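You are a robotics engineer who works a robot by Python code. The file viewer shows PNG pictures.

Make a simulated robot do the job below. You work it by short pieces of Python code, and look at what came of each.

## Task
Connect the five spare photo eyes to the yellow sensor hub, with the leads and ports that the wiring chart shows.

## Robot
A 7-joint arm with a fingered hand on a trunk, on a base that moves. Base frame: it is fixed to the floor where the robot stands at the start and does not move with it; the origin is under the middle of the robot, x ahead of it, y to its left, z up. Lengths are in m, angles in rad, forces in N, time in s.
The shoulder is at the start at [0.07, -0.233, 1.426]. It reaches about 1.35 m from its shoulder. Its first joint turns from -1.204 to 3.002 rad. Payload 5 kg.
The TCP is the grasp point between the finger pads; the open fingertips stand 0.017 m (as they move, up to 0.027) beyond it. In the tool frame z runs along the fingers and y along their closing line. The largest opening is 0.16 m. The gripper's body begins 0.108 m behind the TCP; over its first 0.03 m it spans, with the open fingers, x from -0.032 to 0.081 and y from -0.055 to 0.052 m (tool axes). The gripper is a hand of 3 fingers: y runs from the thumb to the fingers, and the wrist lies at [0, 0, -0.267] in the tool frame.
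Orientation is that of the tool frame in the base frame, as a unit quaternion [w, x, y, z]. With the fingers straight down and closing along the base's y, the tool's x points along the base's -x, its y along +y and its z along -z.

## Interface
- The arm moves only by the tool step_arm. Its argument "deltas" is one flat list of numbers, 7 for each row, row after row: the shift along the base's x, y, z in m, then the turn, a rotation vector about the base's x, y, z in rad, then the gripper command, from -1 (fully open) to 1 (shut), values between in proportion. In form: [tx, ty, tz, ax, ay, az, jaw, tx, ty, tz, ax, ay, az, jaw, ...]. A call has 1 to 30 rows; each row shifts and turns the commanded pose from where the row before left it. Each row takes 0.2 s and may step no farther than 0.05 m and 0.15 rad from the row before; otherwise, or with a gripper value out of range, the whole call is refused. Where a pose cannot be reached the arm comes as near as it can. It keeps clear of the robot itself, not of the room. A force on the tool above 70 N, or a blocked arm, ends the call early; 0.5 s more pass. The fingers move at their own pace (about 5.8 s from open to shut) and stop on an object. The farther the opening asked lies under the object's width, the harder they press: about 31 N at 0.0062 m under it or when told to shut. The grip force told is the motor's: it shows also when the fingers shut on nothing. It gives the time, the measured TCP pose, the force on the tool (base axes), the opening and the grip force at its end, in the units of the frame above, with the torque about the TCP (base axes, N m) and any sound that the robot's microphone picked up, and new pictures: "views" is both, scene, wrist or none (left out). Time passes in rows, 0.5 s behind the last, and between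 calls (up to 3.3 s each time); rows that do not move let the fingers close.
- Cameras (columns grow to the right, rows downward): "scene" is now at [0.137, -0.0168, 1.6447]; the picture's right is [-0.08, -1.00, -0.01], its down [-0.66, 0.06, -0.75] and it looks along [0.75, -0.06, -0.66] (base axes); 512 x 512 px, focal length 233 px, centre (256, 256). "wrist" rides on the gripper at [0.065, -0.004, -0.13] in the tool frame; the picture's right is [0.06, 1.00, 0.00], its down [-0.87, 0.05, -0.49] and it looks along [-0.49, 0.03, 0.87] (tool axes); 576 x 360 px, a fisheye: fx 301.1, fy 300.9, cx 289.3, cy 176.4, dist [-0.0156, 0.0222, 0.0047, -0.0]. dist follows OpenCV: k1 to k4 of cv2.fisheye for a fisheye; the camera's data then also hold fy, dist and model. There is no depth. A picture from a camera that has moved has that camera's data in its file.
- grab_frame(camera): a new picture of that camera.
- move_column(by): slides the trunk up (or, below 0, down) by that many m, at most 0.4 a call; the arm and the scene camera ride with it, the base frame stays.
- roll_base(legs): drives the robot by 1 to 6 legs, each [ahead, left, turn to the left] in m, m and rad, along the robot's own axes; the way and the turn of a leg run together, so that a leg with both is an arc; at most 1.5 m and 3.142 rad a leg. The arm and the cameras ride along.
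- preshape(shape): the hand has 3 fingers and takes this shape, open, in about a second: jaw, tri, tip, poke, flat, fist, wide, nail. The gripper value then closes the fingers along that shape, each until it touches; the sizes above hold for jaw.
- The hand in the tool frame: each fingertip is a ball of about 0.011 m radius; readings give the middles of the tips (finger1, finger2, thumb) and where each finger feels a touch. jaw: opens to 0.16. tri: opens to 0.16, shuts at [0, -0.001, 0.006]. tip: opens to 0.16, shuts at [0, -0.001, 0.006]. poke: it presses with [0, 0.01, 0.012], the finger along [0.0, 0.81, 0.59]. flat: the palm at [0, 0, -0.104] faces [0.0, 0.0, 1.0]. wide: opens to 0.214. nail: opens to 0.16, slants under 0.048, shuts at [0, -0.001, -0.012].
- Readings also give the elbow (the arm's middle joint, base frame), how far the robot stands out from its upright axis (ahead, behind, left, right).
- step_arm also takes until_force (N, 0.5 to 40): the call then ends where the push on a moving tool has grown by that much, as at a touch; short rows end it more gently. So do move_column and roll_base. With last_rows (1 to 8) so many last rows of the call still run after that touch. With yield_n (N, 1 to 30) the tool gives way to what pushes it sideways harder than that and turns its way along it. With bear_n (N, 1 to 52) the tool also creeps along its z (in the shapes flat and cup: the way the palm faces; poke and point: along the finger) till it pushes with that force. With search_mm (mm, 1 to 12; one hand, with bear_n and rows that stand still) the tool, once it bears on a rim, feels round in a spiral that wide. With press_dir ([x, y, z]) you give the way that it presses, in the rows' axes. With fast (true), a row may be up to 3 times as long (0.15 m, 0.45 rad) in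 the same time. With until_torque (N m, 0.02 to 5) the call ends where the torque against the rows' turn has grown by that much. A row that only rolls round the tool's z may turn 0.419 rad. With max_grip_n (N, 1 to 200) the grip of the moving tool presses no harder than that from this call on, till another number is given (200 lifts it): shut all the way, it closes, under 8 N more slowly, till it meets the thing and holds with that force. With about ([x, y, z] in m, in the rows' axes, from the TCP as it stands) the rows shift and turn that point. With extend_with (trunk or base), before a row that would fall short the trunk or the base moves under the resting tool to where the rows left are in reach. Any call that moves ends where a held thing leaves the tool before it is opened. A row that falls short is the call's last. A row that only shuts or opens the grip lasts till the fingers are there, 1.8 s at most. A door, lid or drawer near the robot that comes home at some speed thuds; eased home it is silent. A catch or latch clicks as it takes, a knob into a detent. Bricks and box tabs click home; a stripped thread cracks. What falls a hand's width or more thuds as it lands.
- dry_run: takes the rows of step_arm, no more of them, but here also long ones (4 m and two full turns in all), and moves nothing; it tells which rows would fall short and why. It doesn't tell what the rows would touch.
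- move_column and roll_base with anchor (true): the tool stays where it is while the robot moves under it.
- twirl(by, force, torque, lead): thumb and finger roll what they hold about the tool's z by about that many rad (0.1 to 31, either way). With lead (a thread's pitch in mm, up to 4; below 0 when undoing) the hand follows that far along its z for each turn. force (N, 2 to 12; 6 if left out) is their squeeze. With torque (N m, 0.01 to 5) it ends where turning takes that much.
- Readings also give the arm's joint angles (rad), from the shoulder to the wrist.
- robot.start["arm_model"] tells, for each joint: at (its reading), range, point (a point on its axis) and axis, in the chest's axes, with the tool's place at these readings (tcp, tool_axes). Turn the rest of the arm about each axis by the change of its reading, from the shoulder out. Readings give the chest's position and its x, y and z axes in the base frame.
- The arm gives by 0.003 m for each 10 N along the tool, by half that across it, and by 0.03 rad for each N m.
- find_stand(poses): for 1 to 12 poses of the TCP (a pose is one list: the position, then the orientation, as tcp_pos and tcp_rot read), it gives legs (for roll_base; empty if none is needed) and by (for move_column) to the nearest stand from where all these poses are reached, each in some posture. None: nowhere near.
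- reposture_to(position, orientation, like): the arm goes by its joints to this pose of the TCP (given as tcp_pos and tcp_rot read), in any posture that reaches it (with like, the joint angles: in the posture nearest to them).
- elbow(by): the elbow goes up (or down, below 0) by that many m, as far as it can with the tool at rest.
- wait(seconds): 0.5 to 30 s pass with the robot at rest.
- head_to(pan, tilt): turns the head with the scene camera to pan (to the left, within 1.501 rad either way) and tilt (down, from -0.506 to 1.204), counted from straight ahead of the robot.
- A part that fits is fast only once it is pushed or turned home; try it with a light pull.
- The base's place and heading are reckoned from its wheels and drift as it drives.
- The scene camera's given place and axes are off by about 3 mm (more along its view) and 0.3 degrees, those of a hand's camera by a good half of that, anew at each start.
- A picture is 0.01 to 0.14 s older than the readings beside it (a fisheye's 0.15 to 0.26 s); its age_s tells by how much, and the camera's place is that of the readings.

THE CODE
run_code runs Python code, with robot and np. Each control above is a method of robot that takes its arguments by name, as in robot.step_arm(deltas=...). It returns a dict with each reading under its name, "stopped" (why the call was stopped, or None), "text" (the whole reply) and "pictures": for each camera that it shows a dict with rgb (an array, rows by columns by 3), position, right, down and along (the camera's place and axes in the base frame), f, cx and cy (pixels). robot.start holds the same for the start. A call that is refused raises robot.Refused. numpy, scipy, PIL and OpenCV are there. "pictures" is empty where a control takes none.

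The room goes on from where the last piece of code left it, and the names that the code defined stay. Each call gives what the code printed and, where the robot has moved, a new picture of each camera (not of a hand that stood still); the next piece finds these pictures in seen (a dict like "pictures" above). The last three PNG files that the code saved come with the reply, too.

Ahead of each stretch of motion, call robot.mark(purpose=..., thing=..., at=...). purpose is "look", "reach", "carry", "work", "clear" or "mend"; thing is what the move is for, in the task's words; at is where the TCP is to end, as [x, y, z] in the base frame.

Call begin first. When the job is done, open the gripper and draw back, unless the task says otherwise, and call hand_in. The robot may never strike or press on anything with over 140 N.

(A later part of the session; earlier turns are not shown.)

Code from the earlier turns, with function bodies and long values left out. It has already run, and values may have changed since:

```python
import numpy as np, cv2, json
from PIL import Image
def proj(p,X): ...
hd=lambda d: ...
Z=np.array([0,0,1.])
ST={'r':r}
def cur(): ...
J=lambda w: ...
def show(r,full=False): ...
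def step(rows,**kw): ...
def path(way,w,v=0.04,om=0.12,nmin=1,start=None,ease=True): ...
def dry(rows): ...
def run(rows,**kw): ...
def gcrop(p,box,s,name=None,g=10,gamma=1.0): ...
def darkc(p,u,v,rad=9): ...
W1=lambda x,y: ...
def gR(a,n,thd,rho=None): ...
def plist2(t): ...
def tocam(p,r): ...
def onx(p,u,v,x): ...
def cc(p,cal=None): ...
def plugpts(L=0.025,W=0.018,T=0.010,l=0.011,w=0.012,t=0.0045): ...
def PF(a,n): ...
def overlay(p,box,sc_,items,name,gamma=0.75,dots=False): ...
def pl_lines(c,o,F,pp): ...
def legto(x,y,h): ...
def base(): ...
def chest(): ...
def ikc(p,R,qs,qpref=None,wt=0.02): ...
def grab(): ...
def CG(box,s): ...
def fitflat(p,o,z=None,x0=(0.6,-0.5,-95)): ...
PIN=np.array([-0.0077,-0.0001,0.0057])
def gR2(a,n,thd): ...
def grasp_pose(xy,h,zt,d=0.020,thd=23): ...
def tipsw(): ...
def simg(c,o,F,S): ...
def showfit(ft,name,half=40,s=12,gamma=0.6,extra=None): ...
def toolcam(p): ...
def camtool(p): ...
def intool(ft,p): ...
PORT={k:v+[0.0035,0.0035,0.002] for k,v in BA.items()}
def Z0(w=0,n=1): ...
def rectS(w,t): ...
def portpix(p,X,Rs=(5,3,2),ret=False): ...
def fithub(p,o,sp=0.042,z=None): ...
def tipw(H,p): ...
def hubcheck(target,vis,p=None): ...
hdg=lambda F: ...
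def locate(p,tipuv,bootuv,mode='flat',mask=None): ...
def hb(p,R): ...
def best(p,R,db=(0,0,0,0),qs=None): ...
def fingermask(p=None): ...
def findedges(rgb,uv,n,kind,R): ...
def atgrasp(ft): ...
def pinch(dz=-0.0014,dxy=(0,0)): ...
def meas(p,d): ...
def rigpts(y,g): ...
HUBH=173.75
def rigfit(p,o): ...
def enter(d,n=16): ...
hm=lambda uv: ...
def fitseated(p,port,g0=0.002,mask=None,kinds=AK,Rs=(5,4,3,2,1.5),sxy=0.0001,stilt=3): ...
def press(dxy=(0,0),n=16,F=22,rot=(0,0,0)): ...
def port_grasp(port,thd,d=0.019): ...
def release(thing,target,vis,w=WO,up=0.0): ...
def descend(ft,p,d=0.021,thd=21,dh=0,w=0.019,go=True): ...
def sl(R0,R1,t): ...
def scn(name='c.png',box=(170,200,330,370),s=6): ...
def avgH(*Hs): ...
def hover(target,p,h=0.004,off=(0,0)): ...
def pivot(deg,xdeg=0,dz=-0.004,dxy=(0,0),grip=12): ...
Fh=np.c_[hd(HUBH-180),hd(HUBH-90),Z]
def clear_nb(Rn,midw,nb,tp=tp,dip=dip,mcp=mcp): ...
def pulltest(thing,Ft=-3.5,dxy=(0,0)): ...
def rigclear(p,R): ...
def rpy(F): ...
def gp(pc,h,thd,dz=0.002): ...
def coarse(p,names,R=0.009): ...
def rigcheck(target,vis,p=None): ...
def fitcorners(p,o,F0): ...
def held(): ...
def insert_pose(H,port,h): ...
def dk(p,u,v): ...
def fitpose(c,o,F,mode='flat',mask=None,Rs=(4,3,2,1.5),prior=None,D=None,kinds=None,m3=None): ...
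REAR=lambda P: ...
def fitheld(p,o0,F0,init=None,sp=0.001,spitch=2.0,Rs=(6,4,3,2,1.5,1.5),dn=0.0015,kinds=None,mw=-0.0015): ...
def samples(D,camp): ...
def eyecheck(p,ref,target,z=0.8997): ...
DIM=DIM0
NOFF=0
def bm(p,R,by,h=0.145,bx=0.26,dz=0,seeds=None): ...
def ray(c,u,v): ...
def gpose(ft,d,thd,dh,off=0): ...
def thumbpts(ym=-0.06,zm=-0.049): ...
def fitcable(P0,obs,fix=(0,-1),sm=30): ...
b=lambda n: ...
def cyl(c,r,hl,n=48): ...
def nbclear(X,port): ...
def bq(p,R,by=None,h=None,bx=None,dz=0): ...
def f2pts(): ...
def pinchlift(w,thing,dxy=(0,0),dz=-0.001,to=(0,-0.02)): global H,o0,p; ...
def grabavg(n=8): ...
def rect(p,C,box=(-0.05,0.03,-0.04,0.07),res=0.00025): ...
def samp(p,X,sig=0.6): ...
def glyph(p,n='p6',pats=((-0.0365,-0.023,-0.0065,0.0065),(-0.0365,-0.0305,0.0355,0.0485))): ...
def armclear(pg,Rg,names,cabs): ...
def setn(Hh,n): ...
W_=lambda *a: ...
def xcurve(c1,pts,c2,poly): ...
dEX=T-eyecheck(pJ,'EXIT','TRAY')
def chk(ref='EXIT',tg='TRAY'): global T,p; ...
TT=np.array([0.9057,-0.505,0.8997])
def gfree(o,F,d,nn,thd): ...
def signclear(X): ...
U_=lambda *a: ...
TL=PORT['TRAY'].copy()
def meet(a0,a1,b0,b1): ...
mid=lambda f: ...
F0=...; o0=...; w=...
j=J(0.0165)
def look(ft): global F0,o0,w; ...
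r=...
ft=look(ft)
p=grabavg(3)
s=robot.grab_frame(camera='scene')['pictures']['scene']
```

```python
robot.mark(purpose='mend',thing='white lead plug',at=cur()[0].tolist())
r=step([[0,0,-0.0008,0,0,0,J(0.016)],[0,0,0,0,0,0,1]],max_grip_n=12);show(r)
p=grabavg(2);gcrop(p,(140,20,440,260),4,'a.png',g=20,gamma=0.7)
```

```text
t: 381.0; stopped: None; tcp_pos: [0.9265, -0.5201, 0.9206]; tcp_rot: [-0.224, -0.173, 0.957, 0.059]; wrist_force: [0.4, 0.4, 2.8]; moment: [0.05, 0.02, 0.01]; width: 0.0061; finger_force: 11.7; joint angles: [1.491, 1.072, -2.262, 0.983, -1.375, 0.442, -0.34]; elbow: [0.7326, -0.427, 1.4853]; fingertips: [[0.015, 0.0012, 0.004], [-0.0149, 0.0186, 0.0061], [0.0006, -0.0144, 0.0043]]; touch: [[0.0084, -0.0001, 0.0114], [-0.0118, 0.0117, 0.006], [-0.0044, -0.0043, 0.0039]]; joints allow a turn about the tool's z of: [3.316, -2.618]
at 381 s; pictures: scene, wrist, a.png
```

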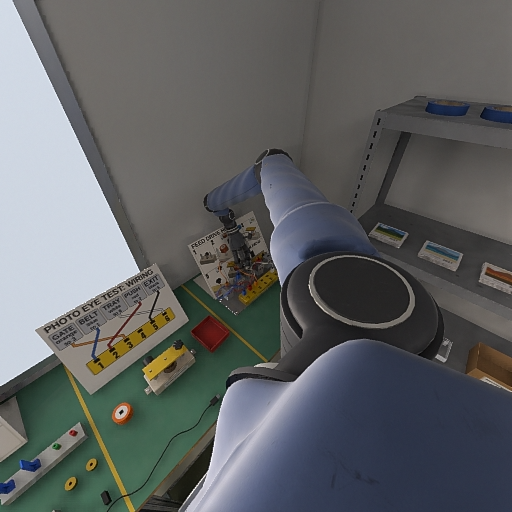

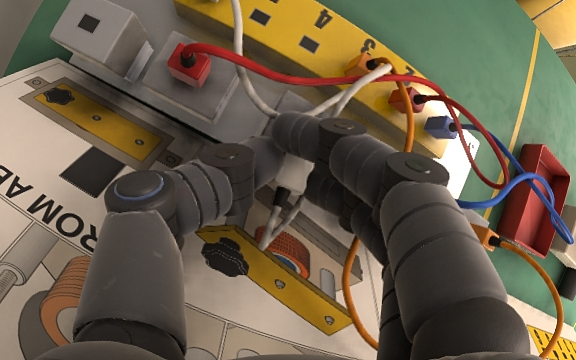

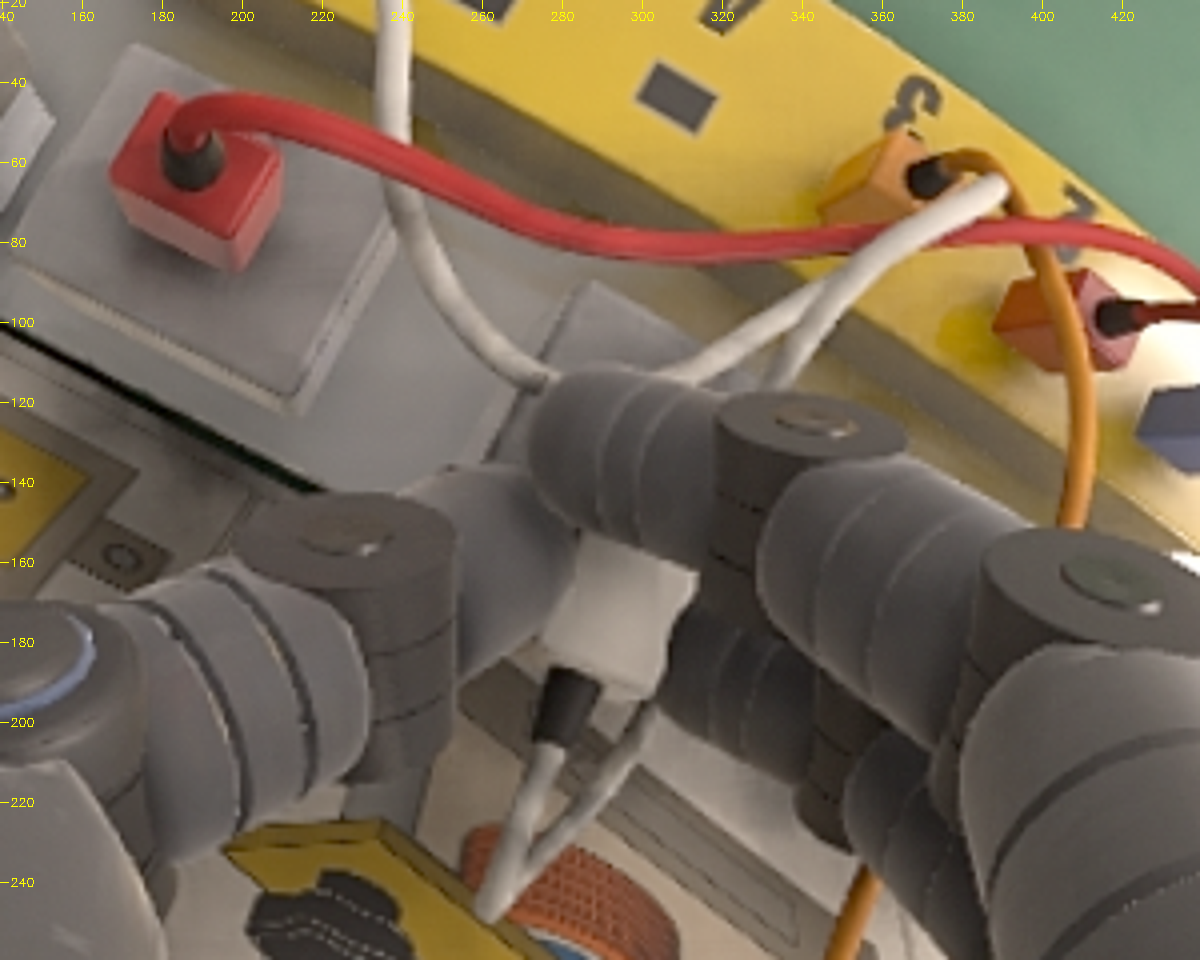

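```python
r=step([[0,0,0.001,0,0,0,1],[0,0,0.002,0,0,0,1],[0,0,0.003,0,0,0,1],[-0.001,0,0.005,0,0,0,1],[-0.001,0,0.005,0,0,0,1]],max_grip_n=200);show(r)
p=grabavg(3);gcrop(p,(140,20,440,260),4,'b.png',g=20,gamma=0.7)
print(DIM)
H=fitheld(p,o0,F0,dn=0.0,spitch=6);showfit(H,'a.png')
```

```text
t: 383.1; stopped: None; tcp_pos: [0.9244, -0.5214, 0.938]; tcp_rot: [-0.224, -0.173, 0.957, 0.058]; wrist_force: [0.4, -0.2, 0.2]; moment: [0.01, -0.01, 0.04]; width: 0.0041; finger_force: 21.5; joint angles: [1.539, 1.089, -2.293, 1.019, -1.386, 0.436, -0.33]; elbow: [0.7262, -0.4318, 1.4971]; fingertips: [[0.0153, 0.0006, 0.0041], [-0.0145, 0.0203, 0.007], [-0.0001, -0.011, 0.003]]; touch: [[0.0093, 0.0012, 0.01], [-0.0124, 0.0131, 0.006], [-0.0025, -0.004, 0.0035]]; joints allow a turn about the tool's z of: [3.316, -2.618]
{'L': np.float64(0.0258), 'W': 0.018, 'T': np.float64(0.01277), 'l': np.float64(0.01179), 'w': np.float64(0.01197), 't': 0.008, 'bl': np.float64(0.01009), 'r0': np.float64(0.00381), 'r1': np.float64(0.00306), 'rc': 0.002, 'bv': 0.0008}
rms 0.55 46 roll,pitch,yaw [-14.2  12.9  -8. ] rear shift [-0.8  4.2 -0.8] tip [0.0065 0.007  0.0324]
 fingertips in plug frame [[-4.9, -13.4, 21.3], [-18.6, 16.6, 7.1], [-17.2, -18.1, 7.2]]
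at 383 s; pictures: scene, wrist, b.png, a.png
```

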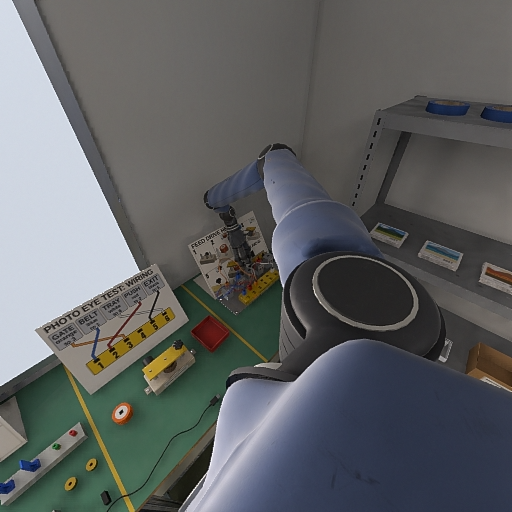

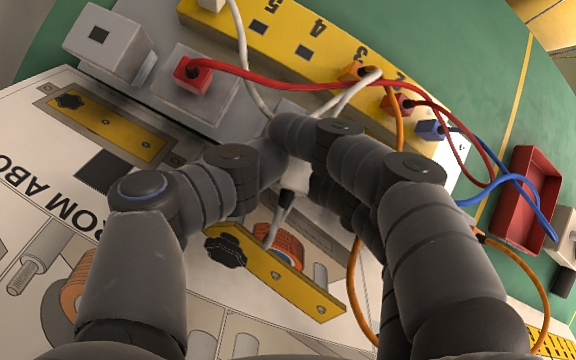

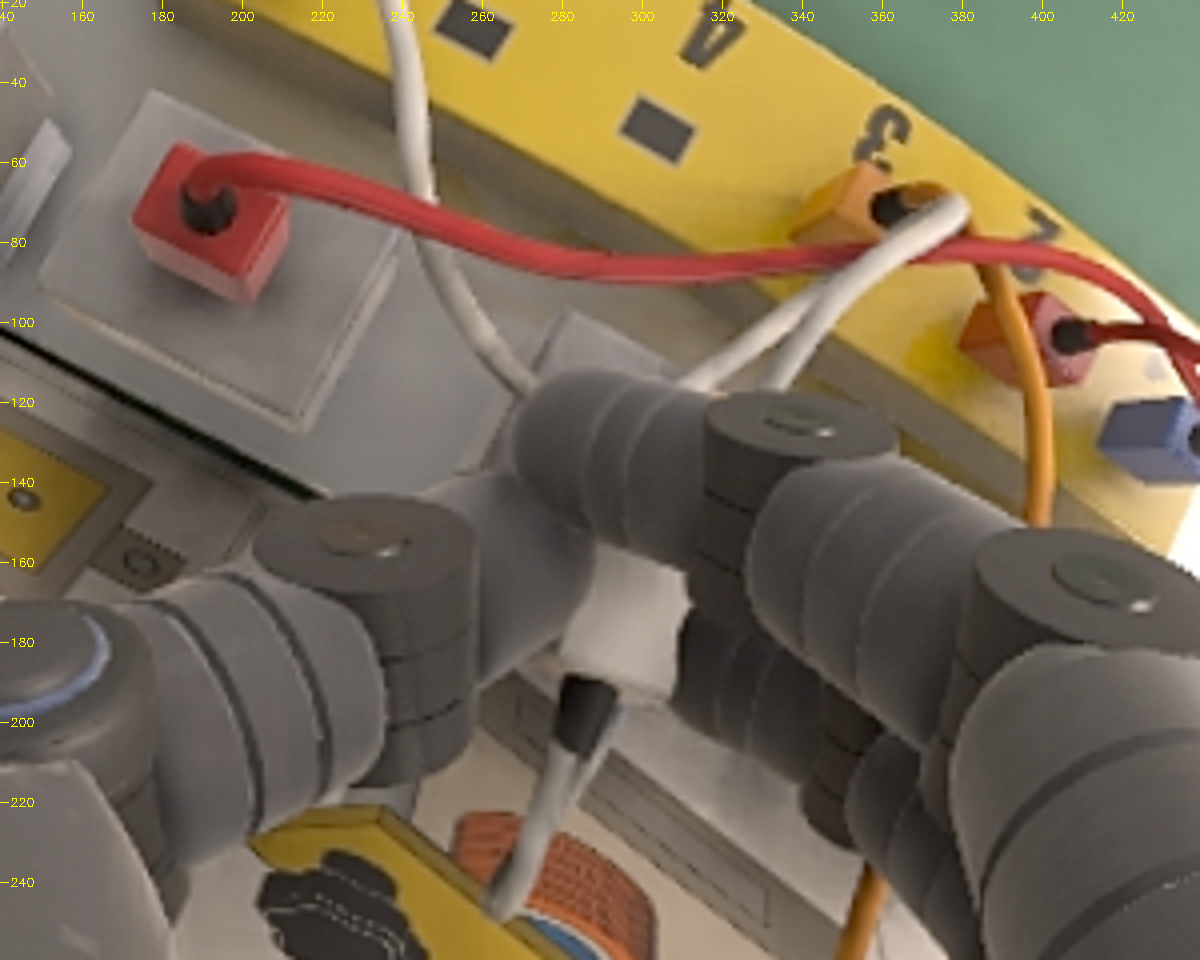

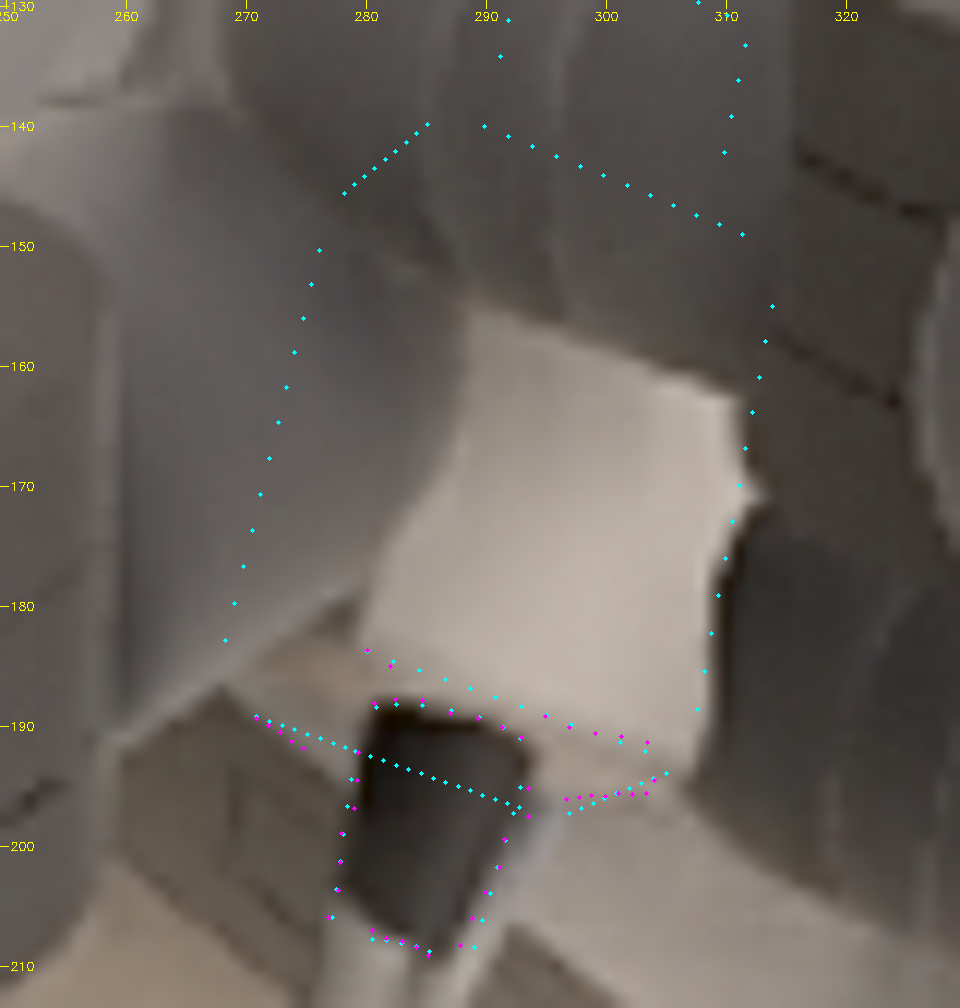

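```python
def sdfplug(x):
    # x in plug frame; body box and tip box
    def box(x,c,h):
        q=np.abs(x-c)-h;return np.linalg.norm(np.maximum(q,0))+min(q.max(),0)
    return min(box(x,np.array([-DIM['L']/2,0,0]),np.array([DIM['L'],DIM['W'],DIM['T']])/2),box(x,np.array([DIM['l']/2,0,0]),np.array([DIM['l'],DIM['w'],DIM['t']])/2))
def fittouch(p,init,usef1=True,sn=4,Rs=(4,3,2,1.5,1.5),kinds=None,mask=None,m3=REAR):
    tp=np.array(ST['r']['fingertips']);tc=ST['r']['touch'];c=toolcam(p)
    c2,c3=np.array(tc[1]),np.array(tc[2]);n2=tp[1]-c2;n3=c3-tp[2];wv=n2/np.linalg.norm(n2)+n3/np.linalg.norm(n3);wv/=np.linalg.norm(wv)
    def prior(a,B):
        u=np.degrees(B.T@wv);m=B.T@((c2+c3)/2-a)
        e=[u[0]/sn,u[2]/sn,m[1]/0.0008,max(0,abs(m[2])-0.005)/0.001]
        e.append((sdfplug(B.T@(np.array(tc[0])-a))-0.0005)/0.0008 if usef1 and tc[0] else 0)
        return 0.5*np.array(e)
    ft=fitpose(c,init[0],init[1],'free',m3=m3,Rs=Rs,prior=prior,kinds=kinds,mask=mask)
    F=ft['F'];print('rms',ft['rms'],ft['N'],'prior',prior(ft['o'],F).round(1),'theta',round(np.degrees(np.arccos(F[2,0])),1),'tip',(1e3*(ft['o']+F@[0.012,0,0])).round(1))
    print(' tips',(1e3*(tp-ft['o'])@F).round(1).tolist(),'touch',[(1e3*(np.array(t)-ft['o'])@F).round(1).tolist() for t in tc if t])
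    return ft
Ha=fittouch(p,(o0+F0[:,1]*0.004,F0));Hb=fittouch(p,(H['o'],H['F']));Hc=fittouch(p,(H['o'],H['F']),usef1=False)
showfit(Ha,'a.png');showfit(Hb,'b.png');showfit(Hc,'c.png');print(Hb['F'],F0)
```

```text
rms 0.59 40 prior [ 0.5 -0.4 -0.2  0.   0.2] theta 54.9 tip [13.2 11.9 24.1]
 tips [[-0.9, -11.7, 15.2], [-17.1, 16.9, 0.8], [-16.5, -17.5, 5.4]] touch [[-2.0, -9.0, 7.2], [-17.9, 9.4, 1.3], [-16.2, -10.1, 5.2]]
rms 0.64 44 prior [0.2 0.3 0.7 0.  0.4] theta 45.1 tip [11.6  7.9 25.9]
 tips [[-2.1, -10.5, 15.4], [-17.2, 18.5, 0.5], [-15.5, -16.1, 2.6]] touch [[-2.0, -7.2, 7.6], [-17.7, 10.9, 0.3], [-15.5, -8.7, 2.9]]
rms 0.6 48 prior [0.2 0.3 0.1 0.3 0. ] theta 40.9 tip [ 7.6  6.9 30.8]
 tips [[-4.2, -11.3, 20.5], [-18.1, 17.6, 4.4], [-16.6, -17.0, 6.8]] touch [[-3.5, -8.0, 12.8], [-18.6, 10.0, 4.2], [-16.7, -9.6, 7.1]]
[[ 0.6873 -0.3446  0.6394]
 [ 0.1716  0.9324  0.318 ]
 [ 0.7058  0.1088 -0.7   ]] [[ 0.7263 -0.3265  0.6048]
 [ 0.3361  0.9363  0.1019]
 [ 0.5996 -0.1293 -0.7898]]
at 383 s; pictures: a.png, b.png, c.png
```

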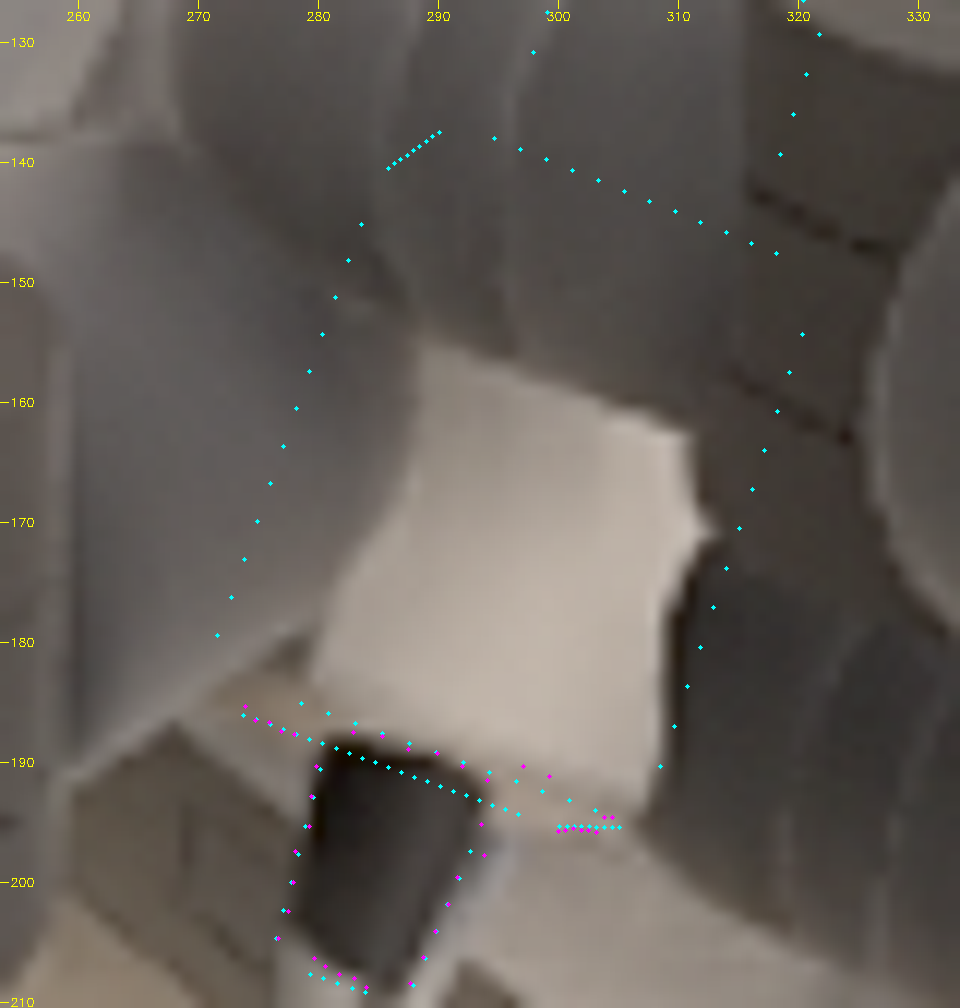

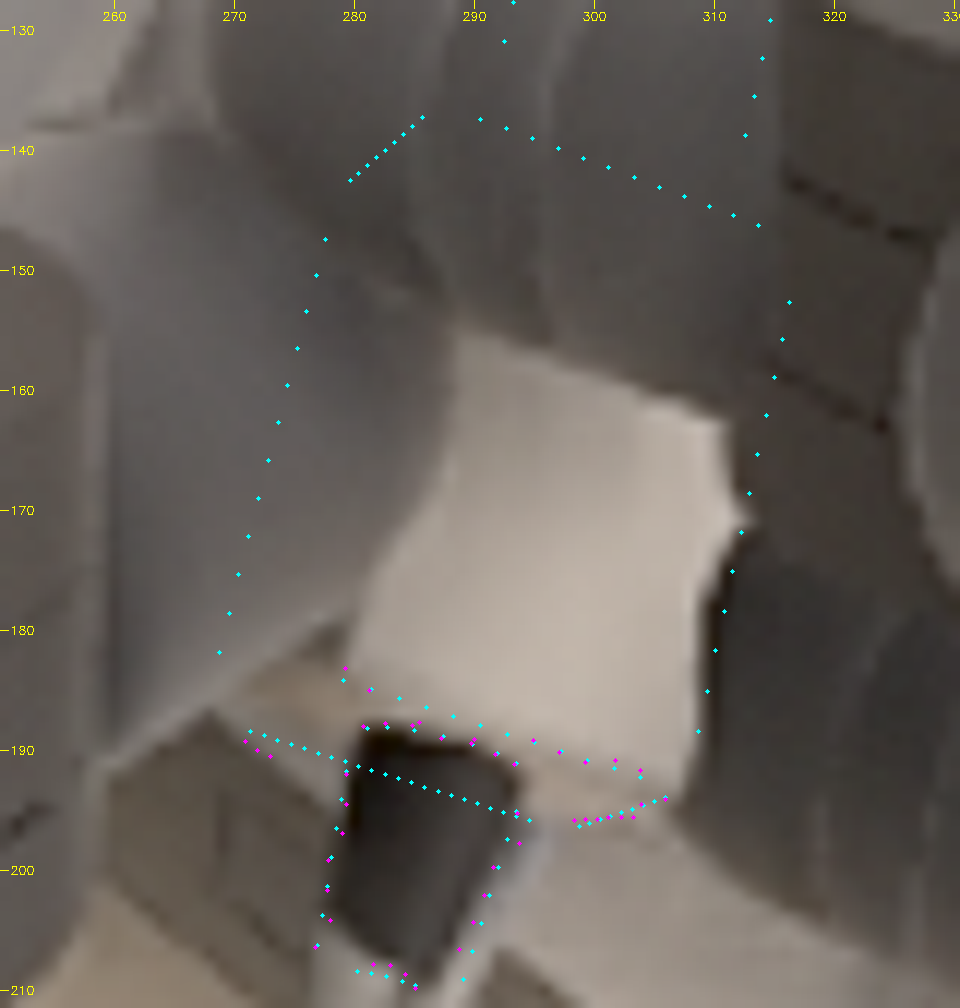

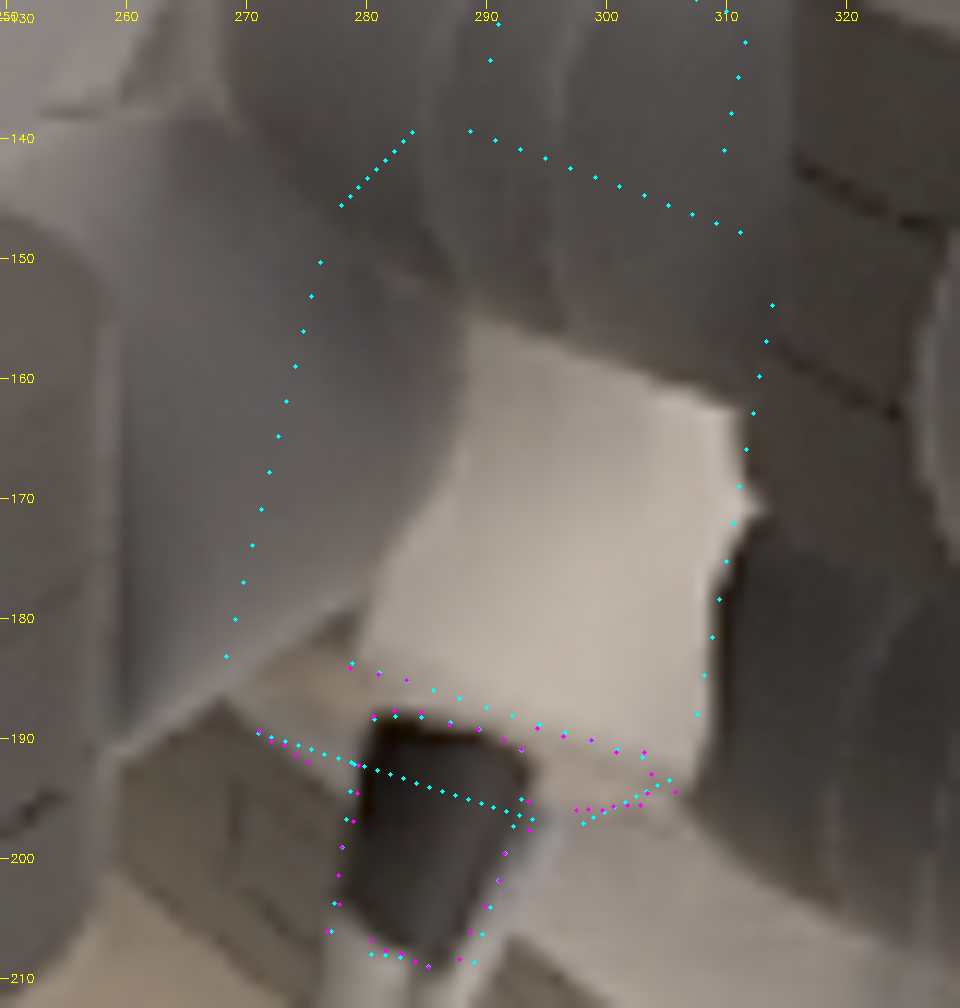

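```python
H=Hb
def ipose(H,port,off,tilt=0):
    t=np.radians(tilt);f=hd(HUBH+NOFF);Fw=PF(-np.cos(t)*Z+np.sin(t)*f,np.cos(t)*f+np.sin(t)*Z);R=Fw@H['F'].T
    return np.array(port)+Fh@np.array(off)/1e3-R@(H['o']+H['F']@[0.012,0,0]),R
t_,F_=tipw(H,p);print((1e3*(t_-TL)@Fh).round(1),(Fh.T@F_).round(2))
way=[ipose(H,TL,(0,-8,60),60),ipose(H,TL,(8,-15,120),35),ipose(H,TL,(15,-20,165),20)]
rows=path(way,0,v=0.02,om=0.1,start=camtool(p));print(len(rows),dry(rows));print((Fh.T@way[-1][1]).round(2))
rows2=path(way+[ipose(H,TL,(0,0,0),20)],0,start=camtool(p));print(dry(rows2))
```

```text
[-6.2 -8.2 21. ] [[-0.93 -0.15 -0.32]
 [-0.16  0.99  0.01]
 [-0.32 -0.06  0.95]]
10 every row is in reach
fingertips at the last pose, as now bent (base frame): [[0.909, -0.54, 1.083], [0.932, -0.513, 1.092], [0.925, -0.547, 1.091]]
[[-0.84 -0.36  0.42]
 [-0.34  0.93  0.11]
 [-0.43 -0.05 -0.9 ]]
every row is in reach
fingertips at the last pose, as now bent (base frame): [[0.897, -0.518, 0.918], [0.919, -0.491, 0.927], [0.912, -0.525, 0.926]]
at 383 s; pictures: scene, wrist
```

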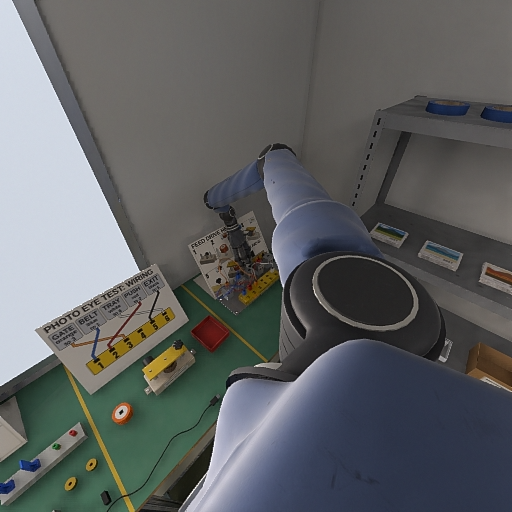

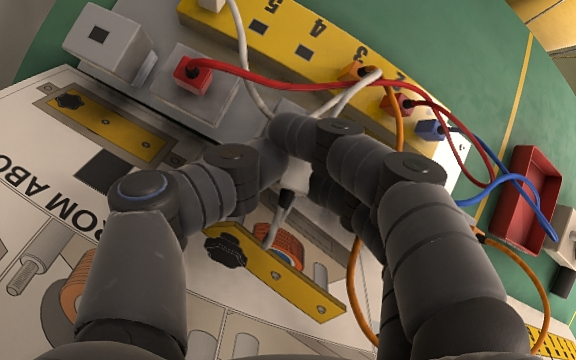

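```python
way=[ipose(H,TL,(0,-8,60),60),ipose(H,TL,(10,-18,105),38),ipose(H,TL,(25,-35,135),20)]
robot.mark(purpose='mend',thing='white lead plug',at=way[-1][0].tolist())
rows=path(way,0,v=0.016,om=0.09,start=camtool(p));r=run(np.r_[rows,Z0()]);show(r)
p=grabavg(3);Image.fromarray(p['rgb']).resize((1152,720),Image.BICUBIC).save('b.png')
s=robot.grab_frame(camera='scene')['pictures']['scene'];gcrop(s,(200,220,300,320),10,'c.png',gamma=0.7)
```

```text
t: 385.9; stopped: None; tcp_pos: [0.9292, -0.552, 1.0638]; tcp_rot: [0.219, -0.13, 0.967, 0.005]; wrist_force: [0.7, 0.5, 0.0]; moment: [0.0, 0.01, 0.0]; width: 0.0035; finger_force: 22.1; joint angles: [1.847, 1.822, -2.059, 1.702, -0.918, -0.049, -0.255]; elbow: [0.3601, -0.5595, 1.4857]; fingertips: [[0.0153, 0.0006, 0.0041], [-0.0145, 0.0203, 0.007], [-0.0001, -0.011, 0.003]]; touch: [[0.0093, 0.0007, 0.01], [-0.0121, 0.0133, 0.0061], [-0.001, -0.0041, 0.0036]]; joints allow a turn about the tool's z of: [3.316, -2.793]
at 386 s; pictures: scene, wrist, b.png, c.png
```

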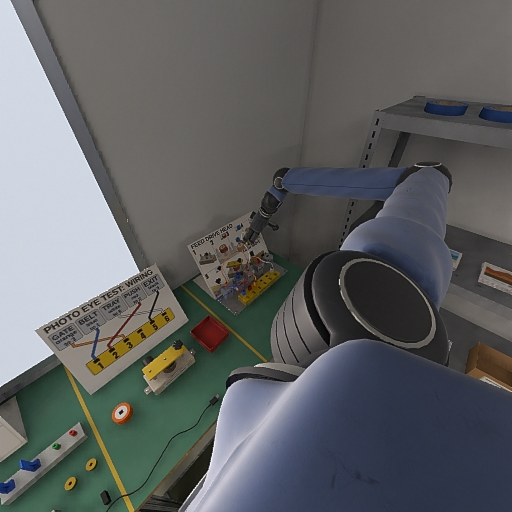

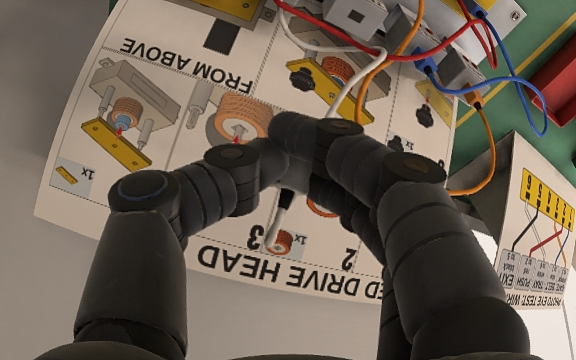

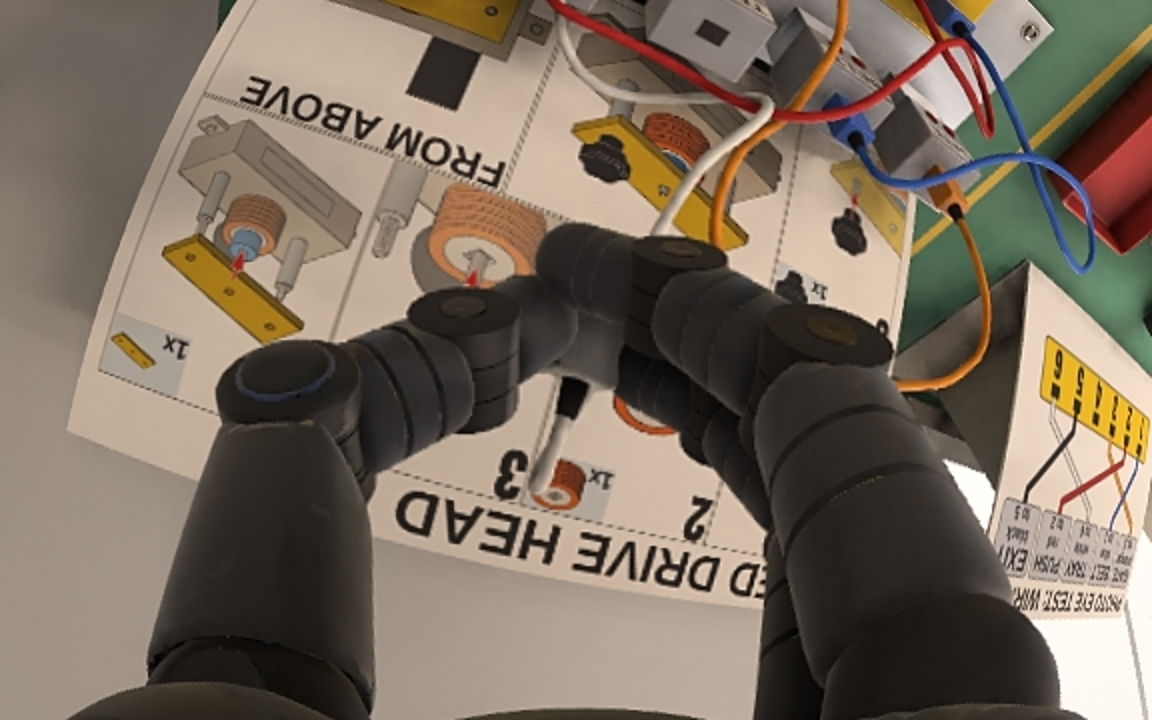

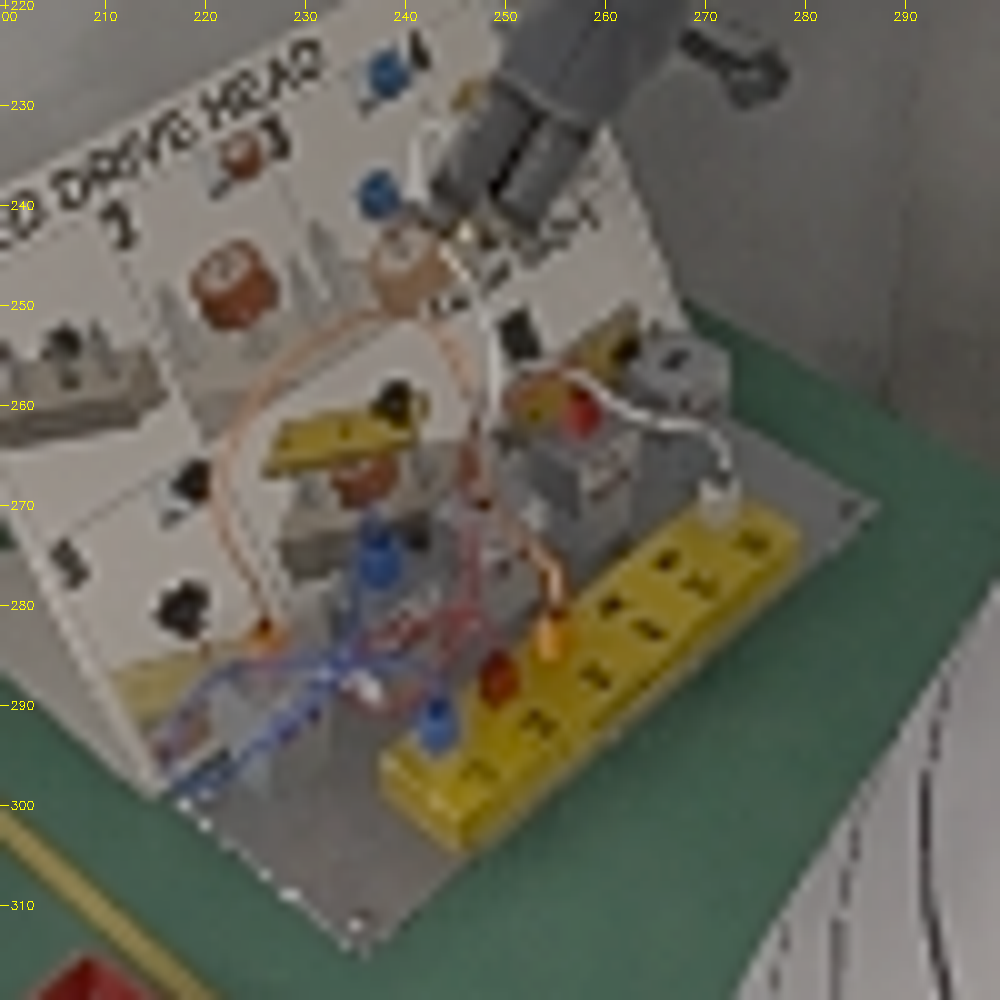

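```python
def curve3(p,s,wpts,spoly,ds=np.arange(0.10,0.40,0.002)):
    c=cc(p);sp_=np.array(spoly,float);D=np.concatenate([np.linspace(sp_[i],sp_[i+1],12) for i in range(len(sp_)-1)])
    for u in wpts:
        d=ray(c,*u);d=d/np.linalg.norm(d);X=c['position']+ds[:,None]*d;uv=np.array([proj(s,x) for x in X]);e=np.linalg.norm(uv[:,None]-D[None],axis=2).min(1)
        idx=[i for i in range(1,len(e)-1) if e[i]<=e[i-1] and e[i]<e[i+1] and e[i]<2.5]
        print(u,[((1e3*(X[i]-TL)@Fh).round().tolist(),round(e[i],1)) for i in idx])
print({k:np.round(proj(s,PORT[k]),1).tolist() for k in ('EXIT','p5','p4','TRAY')})
print('white');curve3(p,s,[(280,10),(285,28),(310,47),(350,49),(383,50),(370,67),(345,90),(330,115)],[(272,266),(270,262.5),(263,261),(257,257),(253,256),(250,258),(249,262),(249,252),(244,244),(241,238),(242,233)])
print('red');curve3(p,s,[(280,3),(310,20),(350,42),(385,57),(420,56),(450,40)],[(257,259),(255,256.5),(251,258),(247,264),(246.5,270),(246.5,277),(245,283)])
gcrop(p,(250,0,450,130),6,'a.png',g=20,gamma=0.8)
```

```text
{'EXIT': [265.5, 255.4], 'p5': [264.6, 275.5], 'p4': [259.3, 279.9], 'TRAY': [246.6, 269.7]}
white
Traceback (most recent call last):
  File "code207", line 8, in <module>
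    print('white');curve3(p,s,[(280,10),(285,28),(310,47),(350,49),(383,50),(370,67),(345,90),(330,115)],[(272,266),(270,262.5),(263,261),(257,257),(253,256),(250,258),(249,262),(249,252),(244,244),(241,238),(242,233)])
                   ~~~~~~^^^^^^^^^^^^^^^^^^^^^^^^^^^^^^^^^^^^^^^^^^^^^^^^^^^^^^^^^^^^^^^^^^^^^^^^^^^^^^^^^^^^^^^^^^^^^^^^^^^^^^^^^^^^^^^^^^^^^^^^^^^^^^^^^^^^^^^^^^^^^^^^^^^^^^^^^^^^^^^^^^^^^^^^^^^^^^^^^^^^^^^^^^^^^^^^^^
  File "code207", line 4, in curve3
    d=ray(c,*u);d=d/np.linalg.norm(d);X=c['position']+ds[:,None]*d;uv=np.array([proj(s,x) for x in X]);e=np.linalg.norm(uv[:,None]-D[None],axis=2).min(1)
                                                      ~~~~~~~~~~^~
ValueError: operands could not be broadcast together with shapes (151,1) (2,3)
at 386 s; pictures: none, as the robot has not moved
```

```python
def curve3(p,s,wpts,spoly,ds=np.arange(0.10,0.40,0.002),so=(1.5,0)):
    c=cc(p);sp_=np.array(spoly,float)-so;D=np.concatenate([np.linspace(sp_[i],sp_[i+1],12) for i in range(len(sp_)-1)])
    for u in wpts:
        d=ray(c,*u)[1];d=d/np.linalg.norm(d);X=c['position']+ds[:,None]*d;uv=np.array([proj(s,x) for x in X]);e=np.linalg.norm(uv[:,None]-D[None],axis=2).min(1)
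        idx=[i for i in range(1,len(e)-1) if e[i]<=e[i-1] and e[i]<e[i+1] and e[i]<2.5]
        print(u,[((1e3*(X[i]-TL)@Fh).round().tolist(),float(round(e[i],1))) for i in idx])
print('white');curve3(p,s,[(280,10),(285,28),(310,47),(350,49),(383,50),(370,67),(345,90),(330,115)],[(272,266),(270,262.5),(263,261),(257,257),(253,256),(250,258),(249,262),(249,252),(244,244),(241,238),(242,233)])
print('red');curve3(p,s,[(280,3),(310,20),(350,42),(385,57),(420,56),(450,40)],[(257,259),(255,256.5),(251,258),(247,264),(246.5,270),(246.5,277),(245,283)])
gcrop(p,(250,0,450,130),6,'a.png',g=20,gamma=0.8)
```

```text
white
(280, 10) [([7.0, -65.0, 43.0], 0.1)]
(285, 28) [([19.0, -56.0, 45.0], 0.0), ([40.0, -51.0, 2.0], 0.1), ([41.0, -51.0, -2.0], 0.1)]
(310, 47) [([23.0, -33.0, 49.0], 0.0)]
(350, 49) [([-1.0, -15.0, 73.0], 0.2), ([3.0, -11.0, 64.0], 0.1)]
(383, 50) [([-22.0, -7.0, 97.0], 0.1), ([-15.0, 1.0, 80.0], 0.2), ([-12.0, 4.0, 73.0], 0.3)]
(370, 67) [([-5.0, -4.0, 92.0], 0.2)]
(345, 90) [([8.0, -16.0, 110.0], 0.1)]
(330, 115) [([22.0, -18.0, 119.0], 0.1)]
red
(280, 3) [([6.0, -67.0, 34.0], 0.1)]
(310, 20) [([-2.0, -46.0, 61.0], 0.1), ([10.0, -40.0, 32.0], 2.1), ([11.0, -40.0, 28.0], 2.2), ([15.0, -38.0, 19.0], 2.2), ([17.0, -37.0, 14.0], 2.2), ([19.0, -36.0, 10.0], 2.2), ([21.0, -35.0, 5.0], 2.2), ([22.0, -35.0, 1.0], 2.2), ([38.0, -28.0, -37.0], 0.2), ([40.0, -27.0, -41.0], 0.1)]
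(350, 42) [([-6.0, -18.0, 74.0], 0.1), ([-5.0, -17.0, 70.0], 0.1), ([-3.0, -15.0, 67.0], 0.2), ([-1.0, -14.0, 61.0], 0.2), ([1.0, -12.0, 58.0], 0.2), ([2.0, -11.0, 54.0], 0.2), ([4.0, -10.0, 51.0], 0.2), ([5.0, -9.0, 47.0], 0.2), ([7.0, -7.0, 44.0], 0.2), ([8.0, -6.0, 40.0], 0.3), ([9.0, -5.0, 37.0], 0.3), ([12.0, -3.0, 32.0], 0.3)]
(385, 57) [([-17.0, -2.0, 95.0], 0.9), ([-16.0, 0.0, 91.0], 0.9), ([-14.0, 2.0, 88.0], 1.0), ([-13.0, 3.0, 84.0], 1.0), ([-12.0, 5.0, 81.0], 1.1), ([-4.0, 14.0, 63.0], 1.3), ([-3.0, 16.0, 59.0], 1.3)]
(420, 56) [([-35.0, 7.0, 110.0], 0.0), ([-32.0, 12.0, 101.0], 0.4), ([-31.0, 14.0, 98.0], 0.3), ([-30.0, 17.0, 93.0], 0.3), ([-29.0, 19.0, 90.0], 0.3), ([-28.0, 21.0, 87.0], 0.3), ([-26.0, 24.0, 82.0], 0.3), ([-25.0, 26.0, 78.0], 0.2), ([-23.0, 29.0, 73.0], 0.1)]
(450, 40) [([-56.0, 5.0, 124.0], 0.2), ([-42.0, 53.0, 52.0], 0.1)]
at 386 s; pictures: a.png
```

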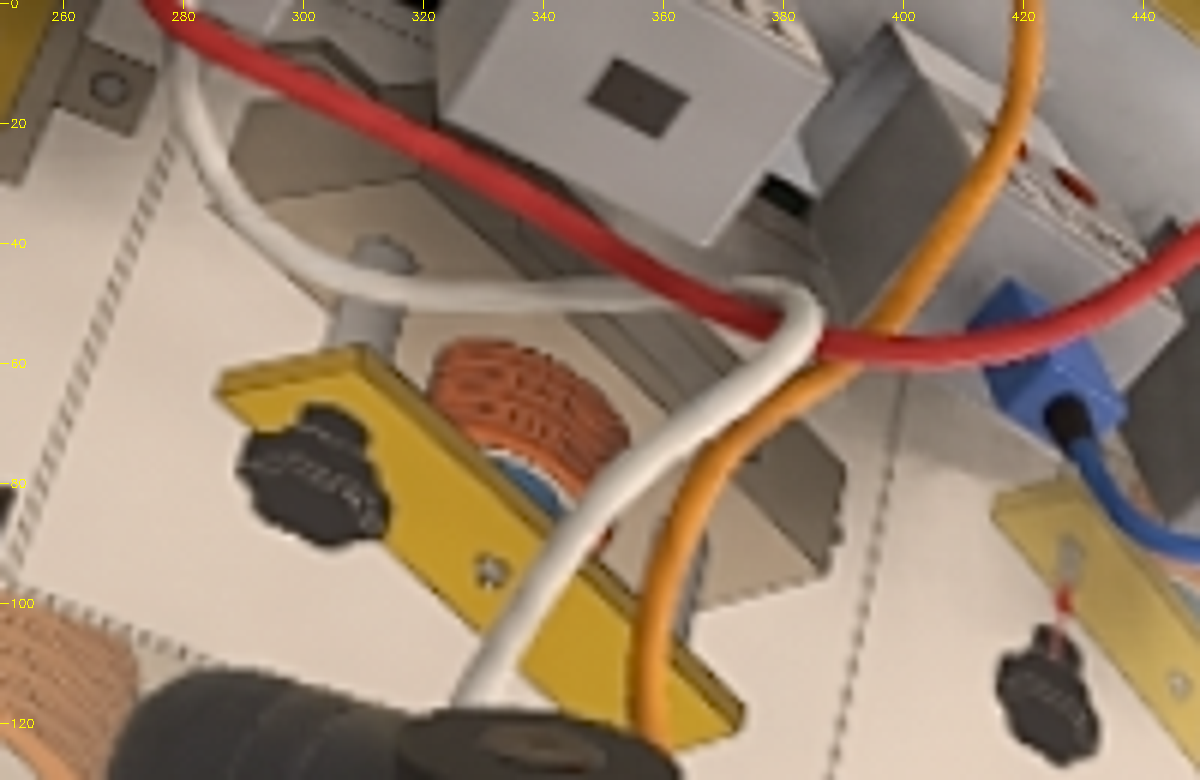

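```python
way=[ipose(H,TL,(8,-55,168),20),ipose(H,TL,(0,-80,195),20)]
robot.mark(purpose='mend',thing='white lead plug',at=way[-1][0].tolist())
rows=path(way,0,v=0.012,om=0.09,start=camtool(p));print(dry(rows));r=run(np.r_[rows,Z0()],until_force=4);show(r)
p=grabavg(3);Image.fromarray(p['rgb']).resize((1152,720),Image.BICUBIC).save('b.png')
def savg(n=4):
    ps=[robot.grab_frame(camera='scene')['pictures']['scene'] for i in range(n)];q=dict(ps[-1]);q['rgb']=np.mean([a['rgb'].astype(float) for a in ps],0).round().astype(np.uint8);return q
s=savg();gcrop(s,(200,200,310,310),9,'c.png',gamma=0.7)
```

```text
every row is in reach
fingertips at the last pose, as now bent (base frame): [[0.887, -0.599, 1.114], [0.91, -0.572, 1.123], [0.903, -0.606, 1.122]]
t: 389.7; stopped: None; tcp_pos: [0.8991, -0.595, 1.1247]; tcp_rot: [0.22, -0.133, 0.967, 0.003]; wrist_force: [-0.7, -1.0, 0.6]; moment: [-0.02, -0.01, 0.02]; width: 0.0037; finger_force: 22.0; joint angles: [1.822, 1.892, -1.873, 1.686, -1.079, -0.003, -0.33]; elbow: [0.3192, -0.5588, 1.4877]; fingertips: [[0.0153, 0.0006, 0.0041], [-0.0145, 0.0203, 0.007], [-0.0001, -0.011, 0.003]]; touch: [[0.0088, 0.0003, 0.0101], [-0.0125, 0.0128, 0.0063], [-0.0008, -0.0036, 0.0035]]; joints allow a turn about the tool's z of: [3.491, -2.618]
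at 390 s; pictures: scene, wrist, b.png, c.png
```

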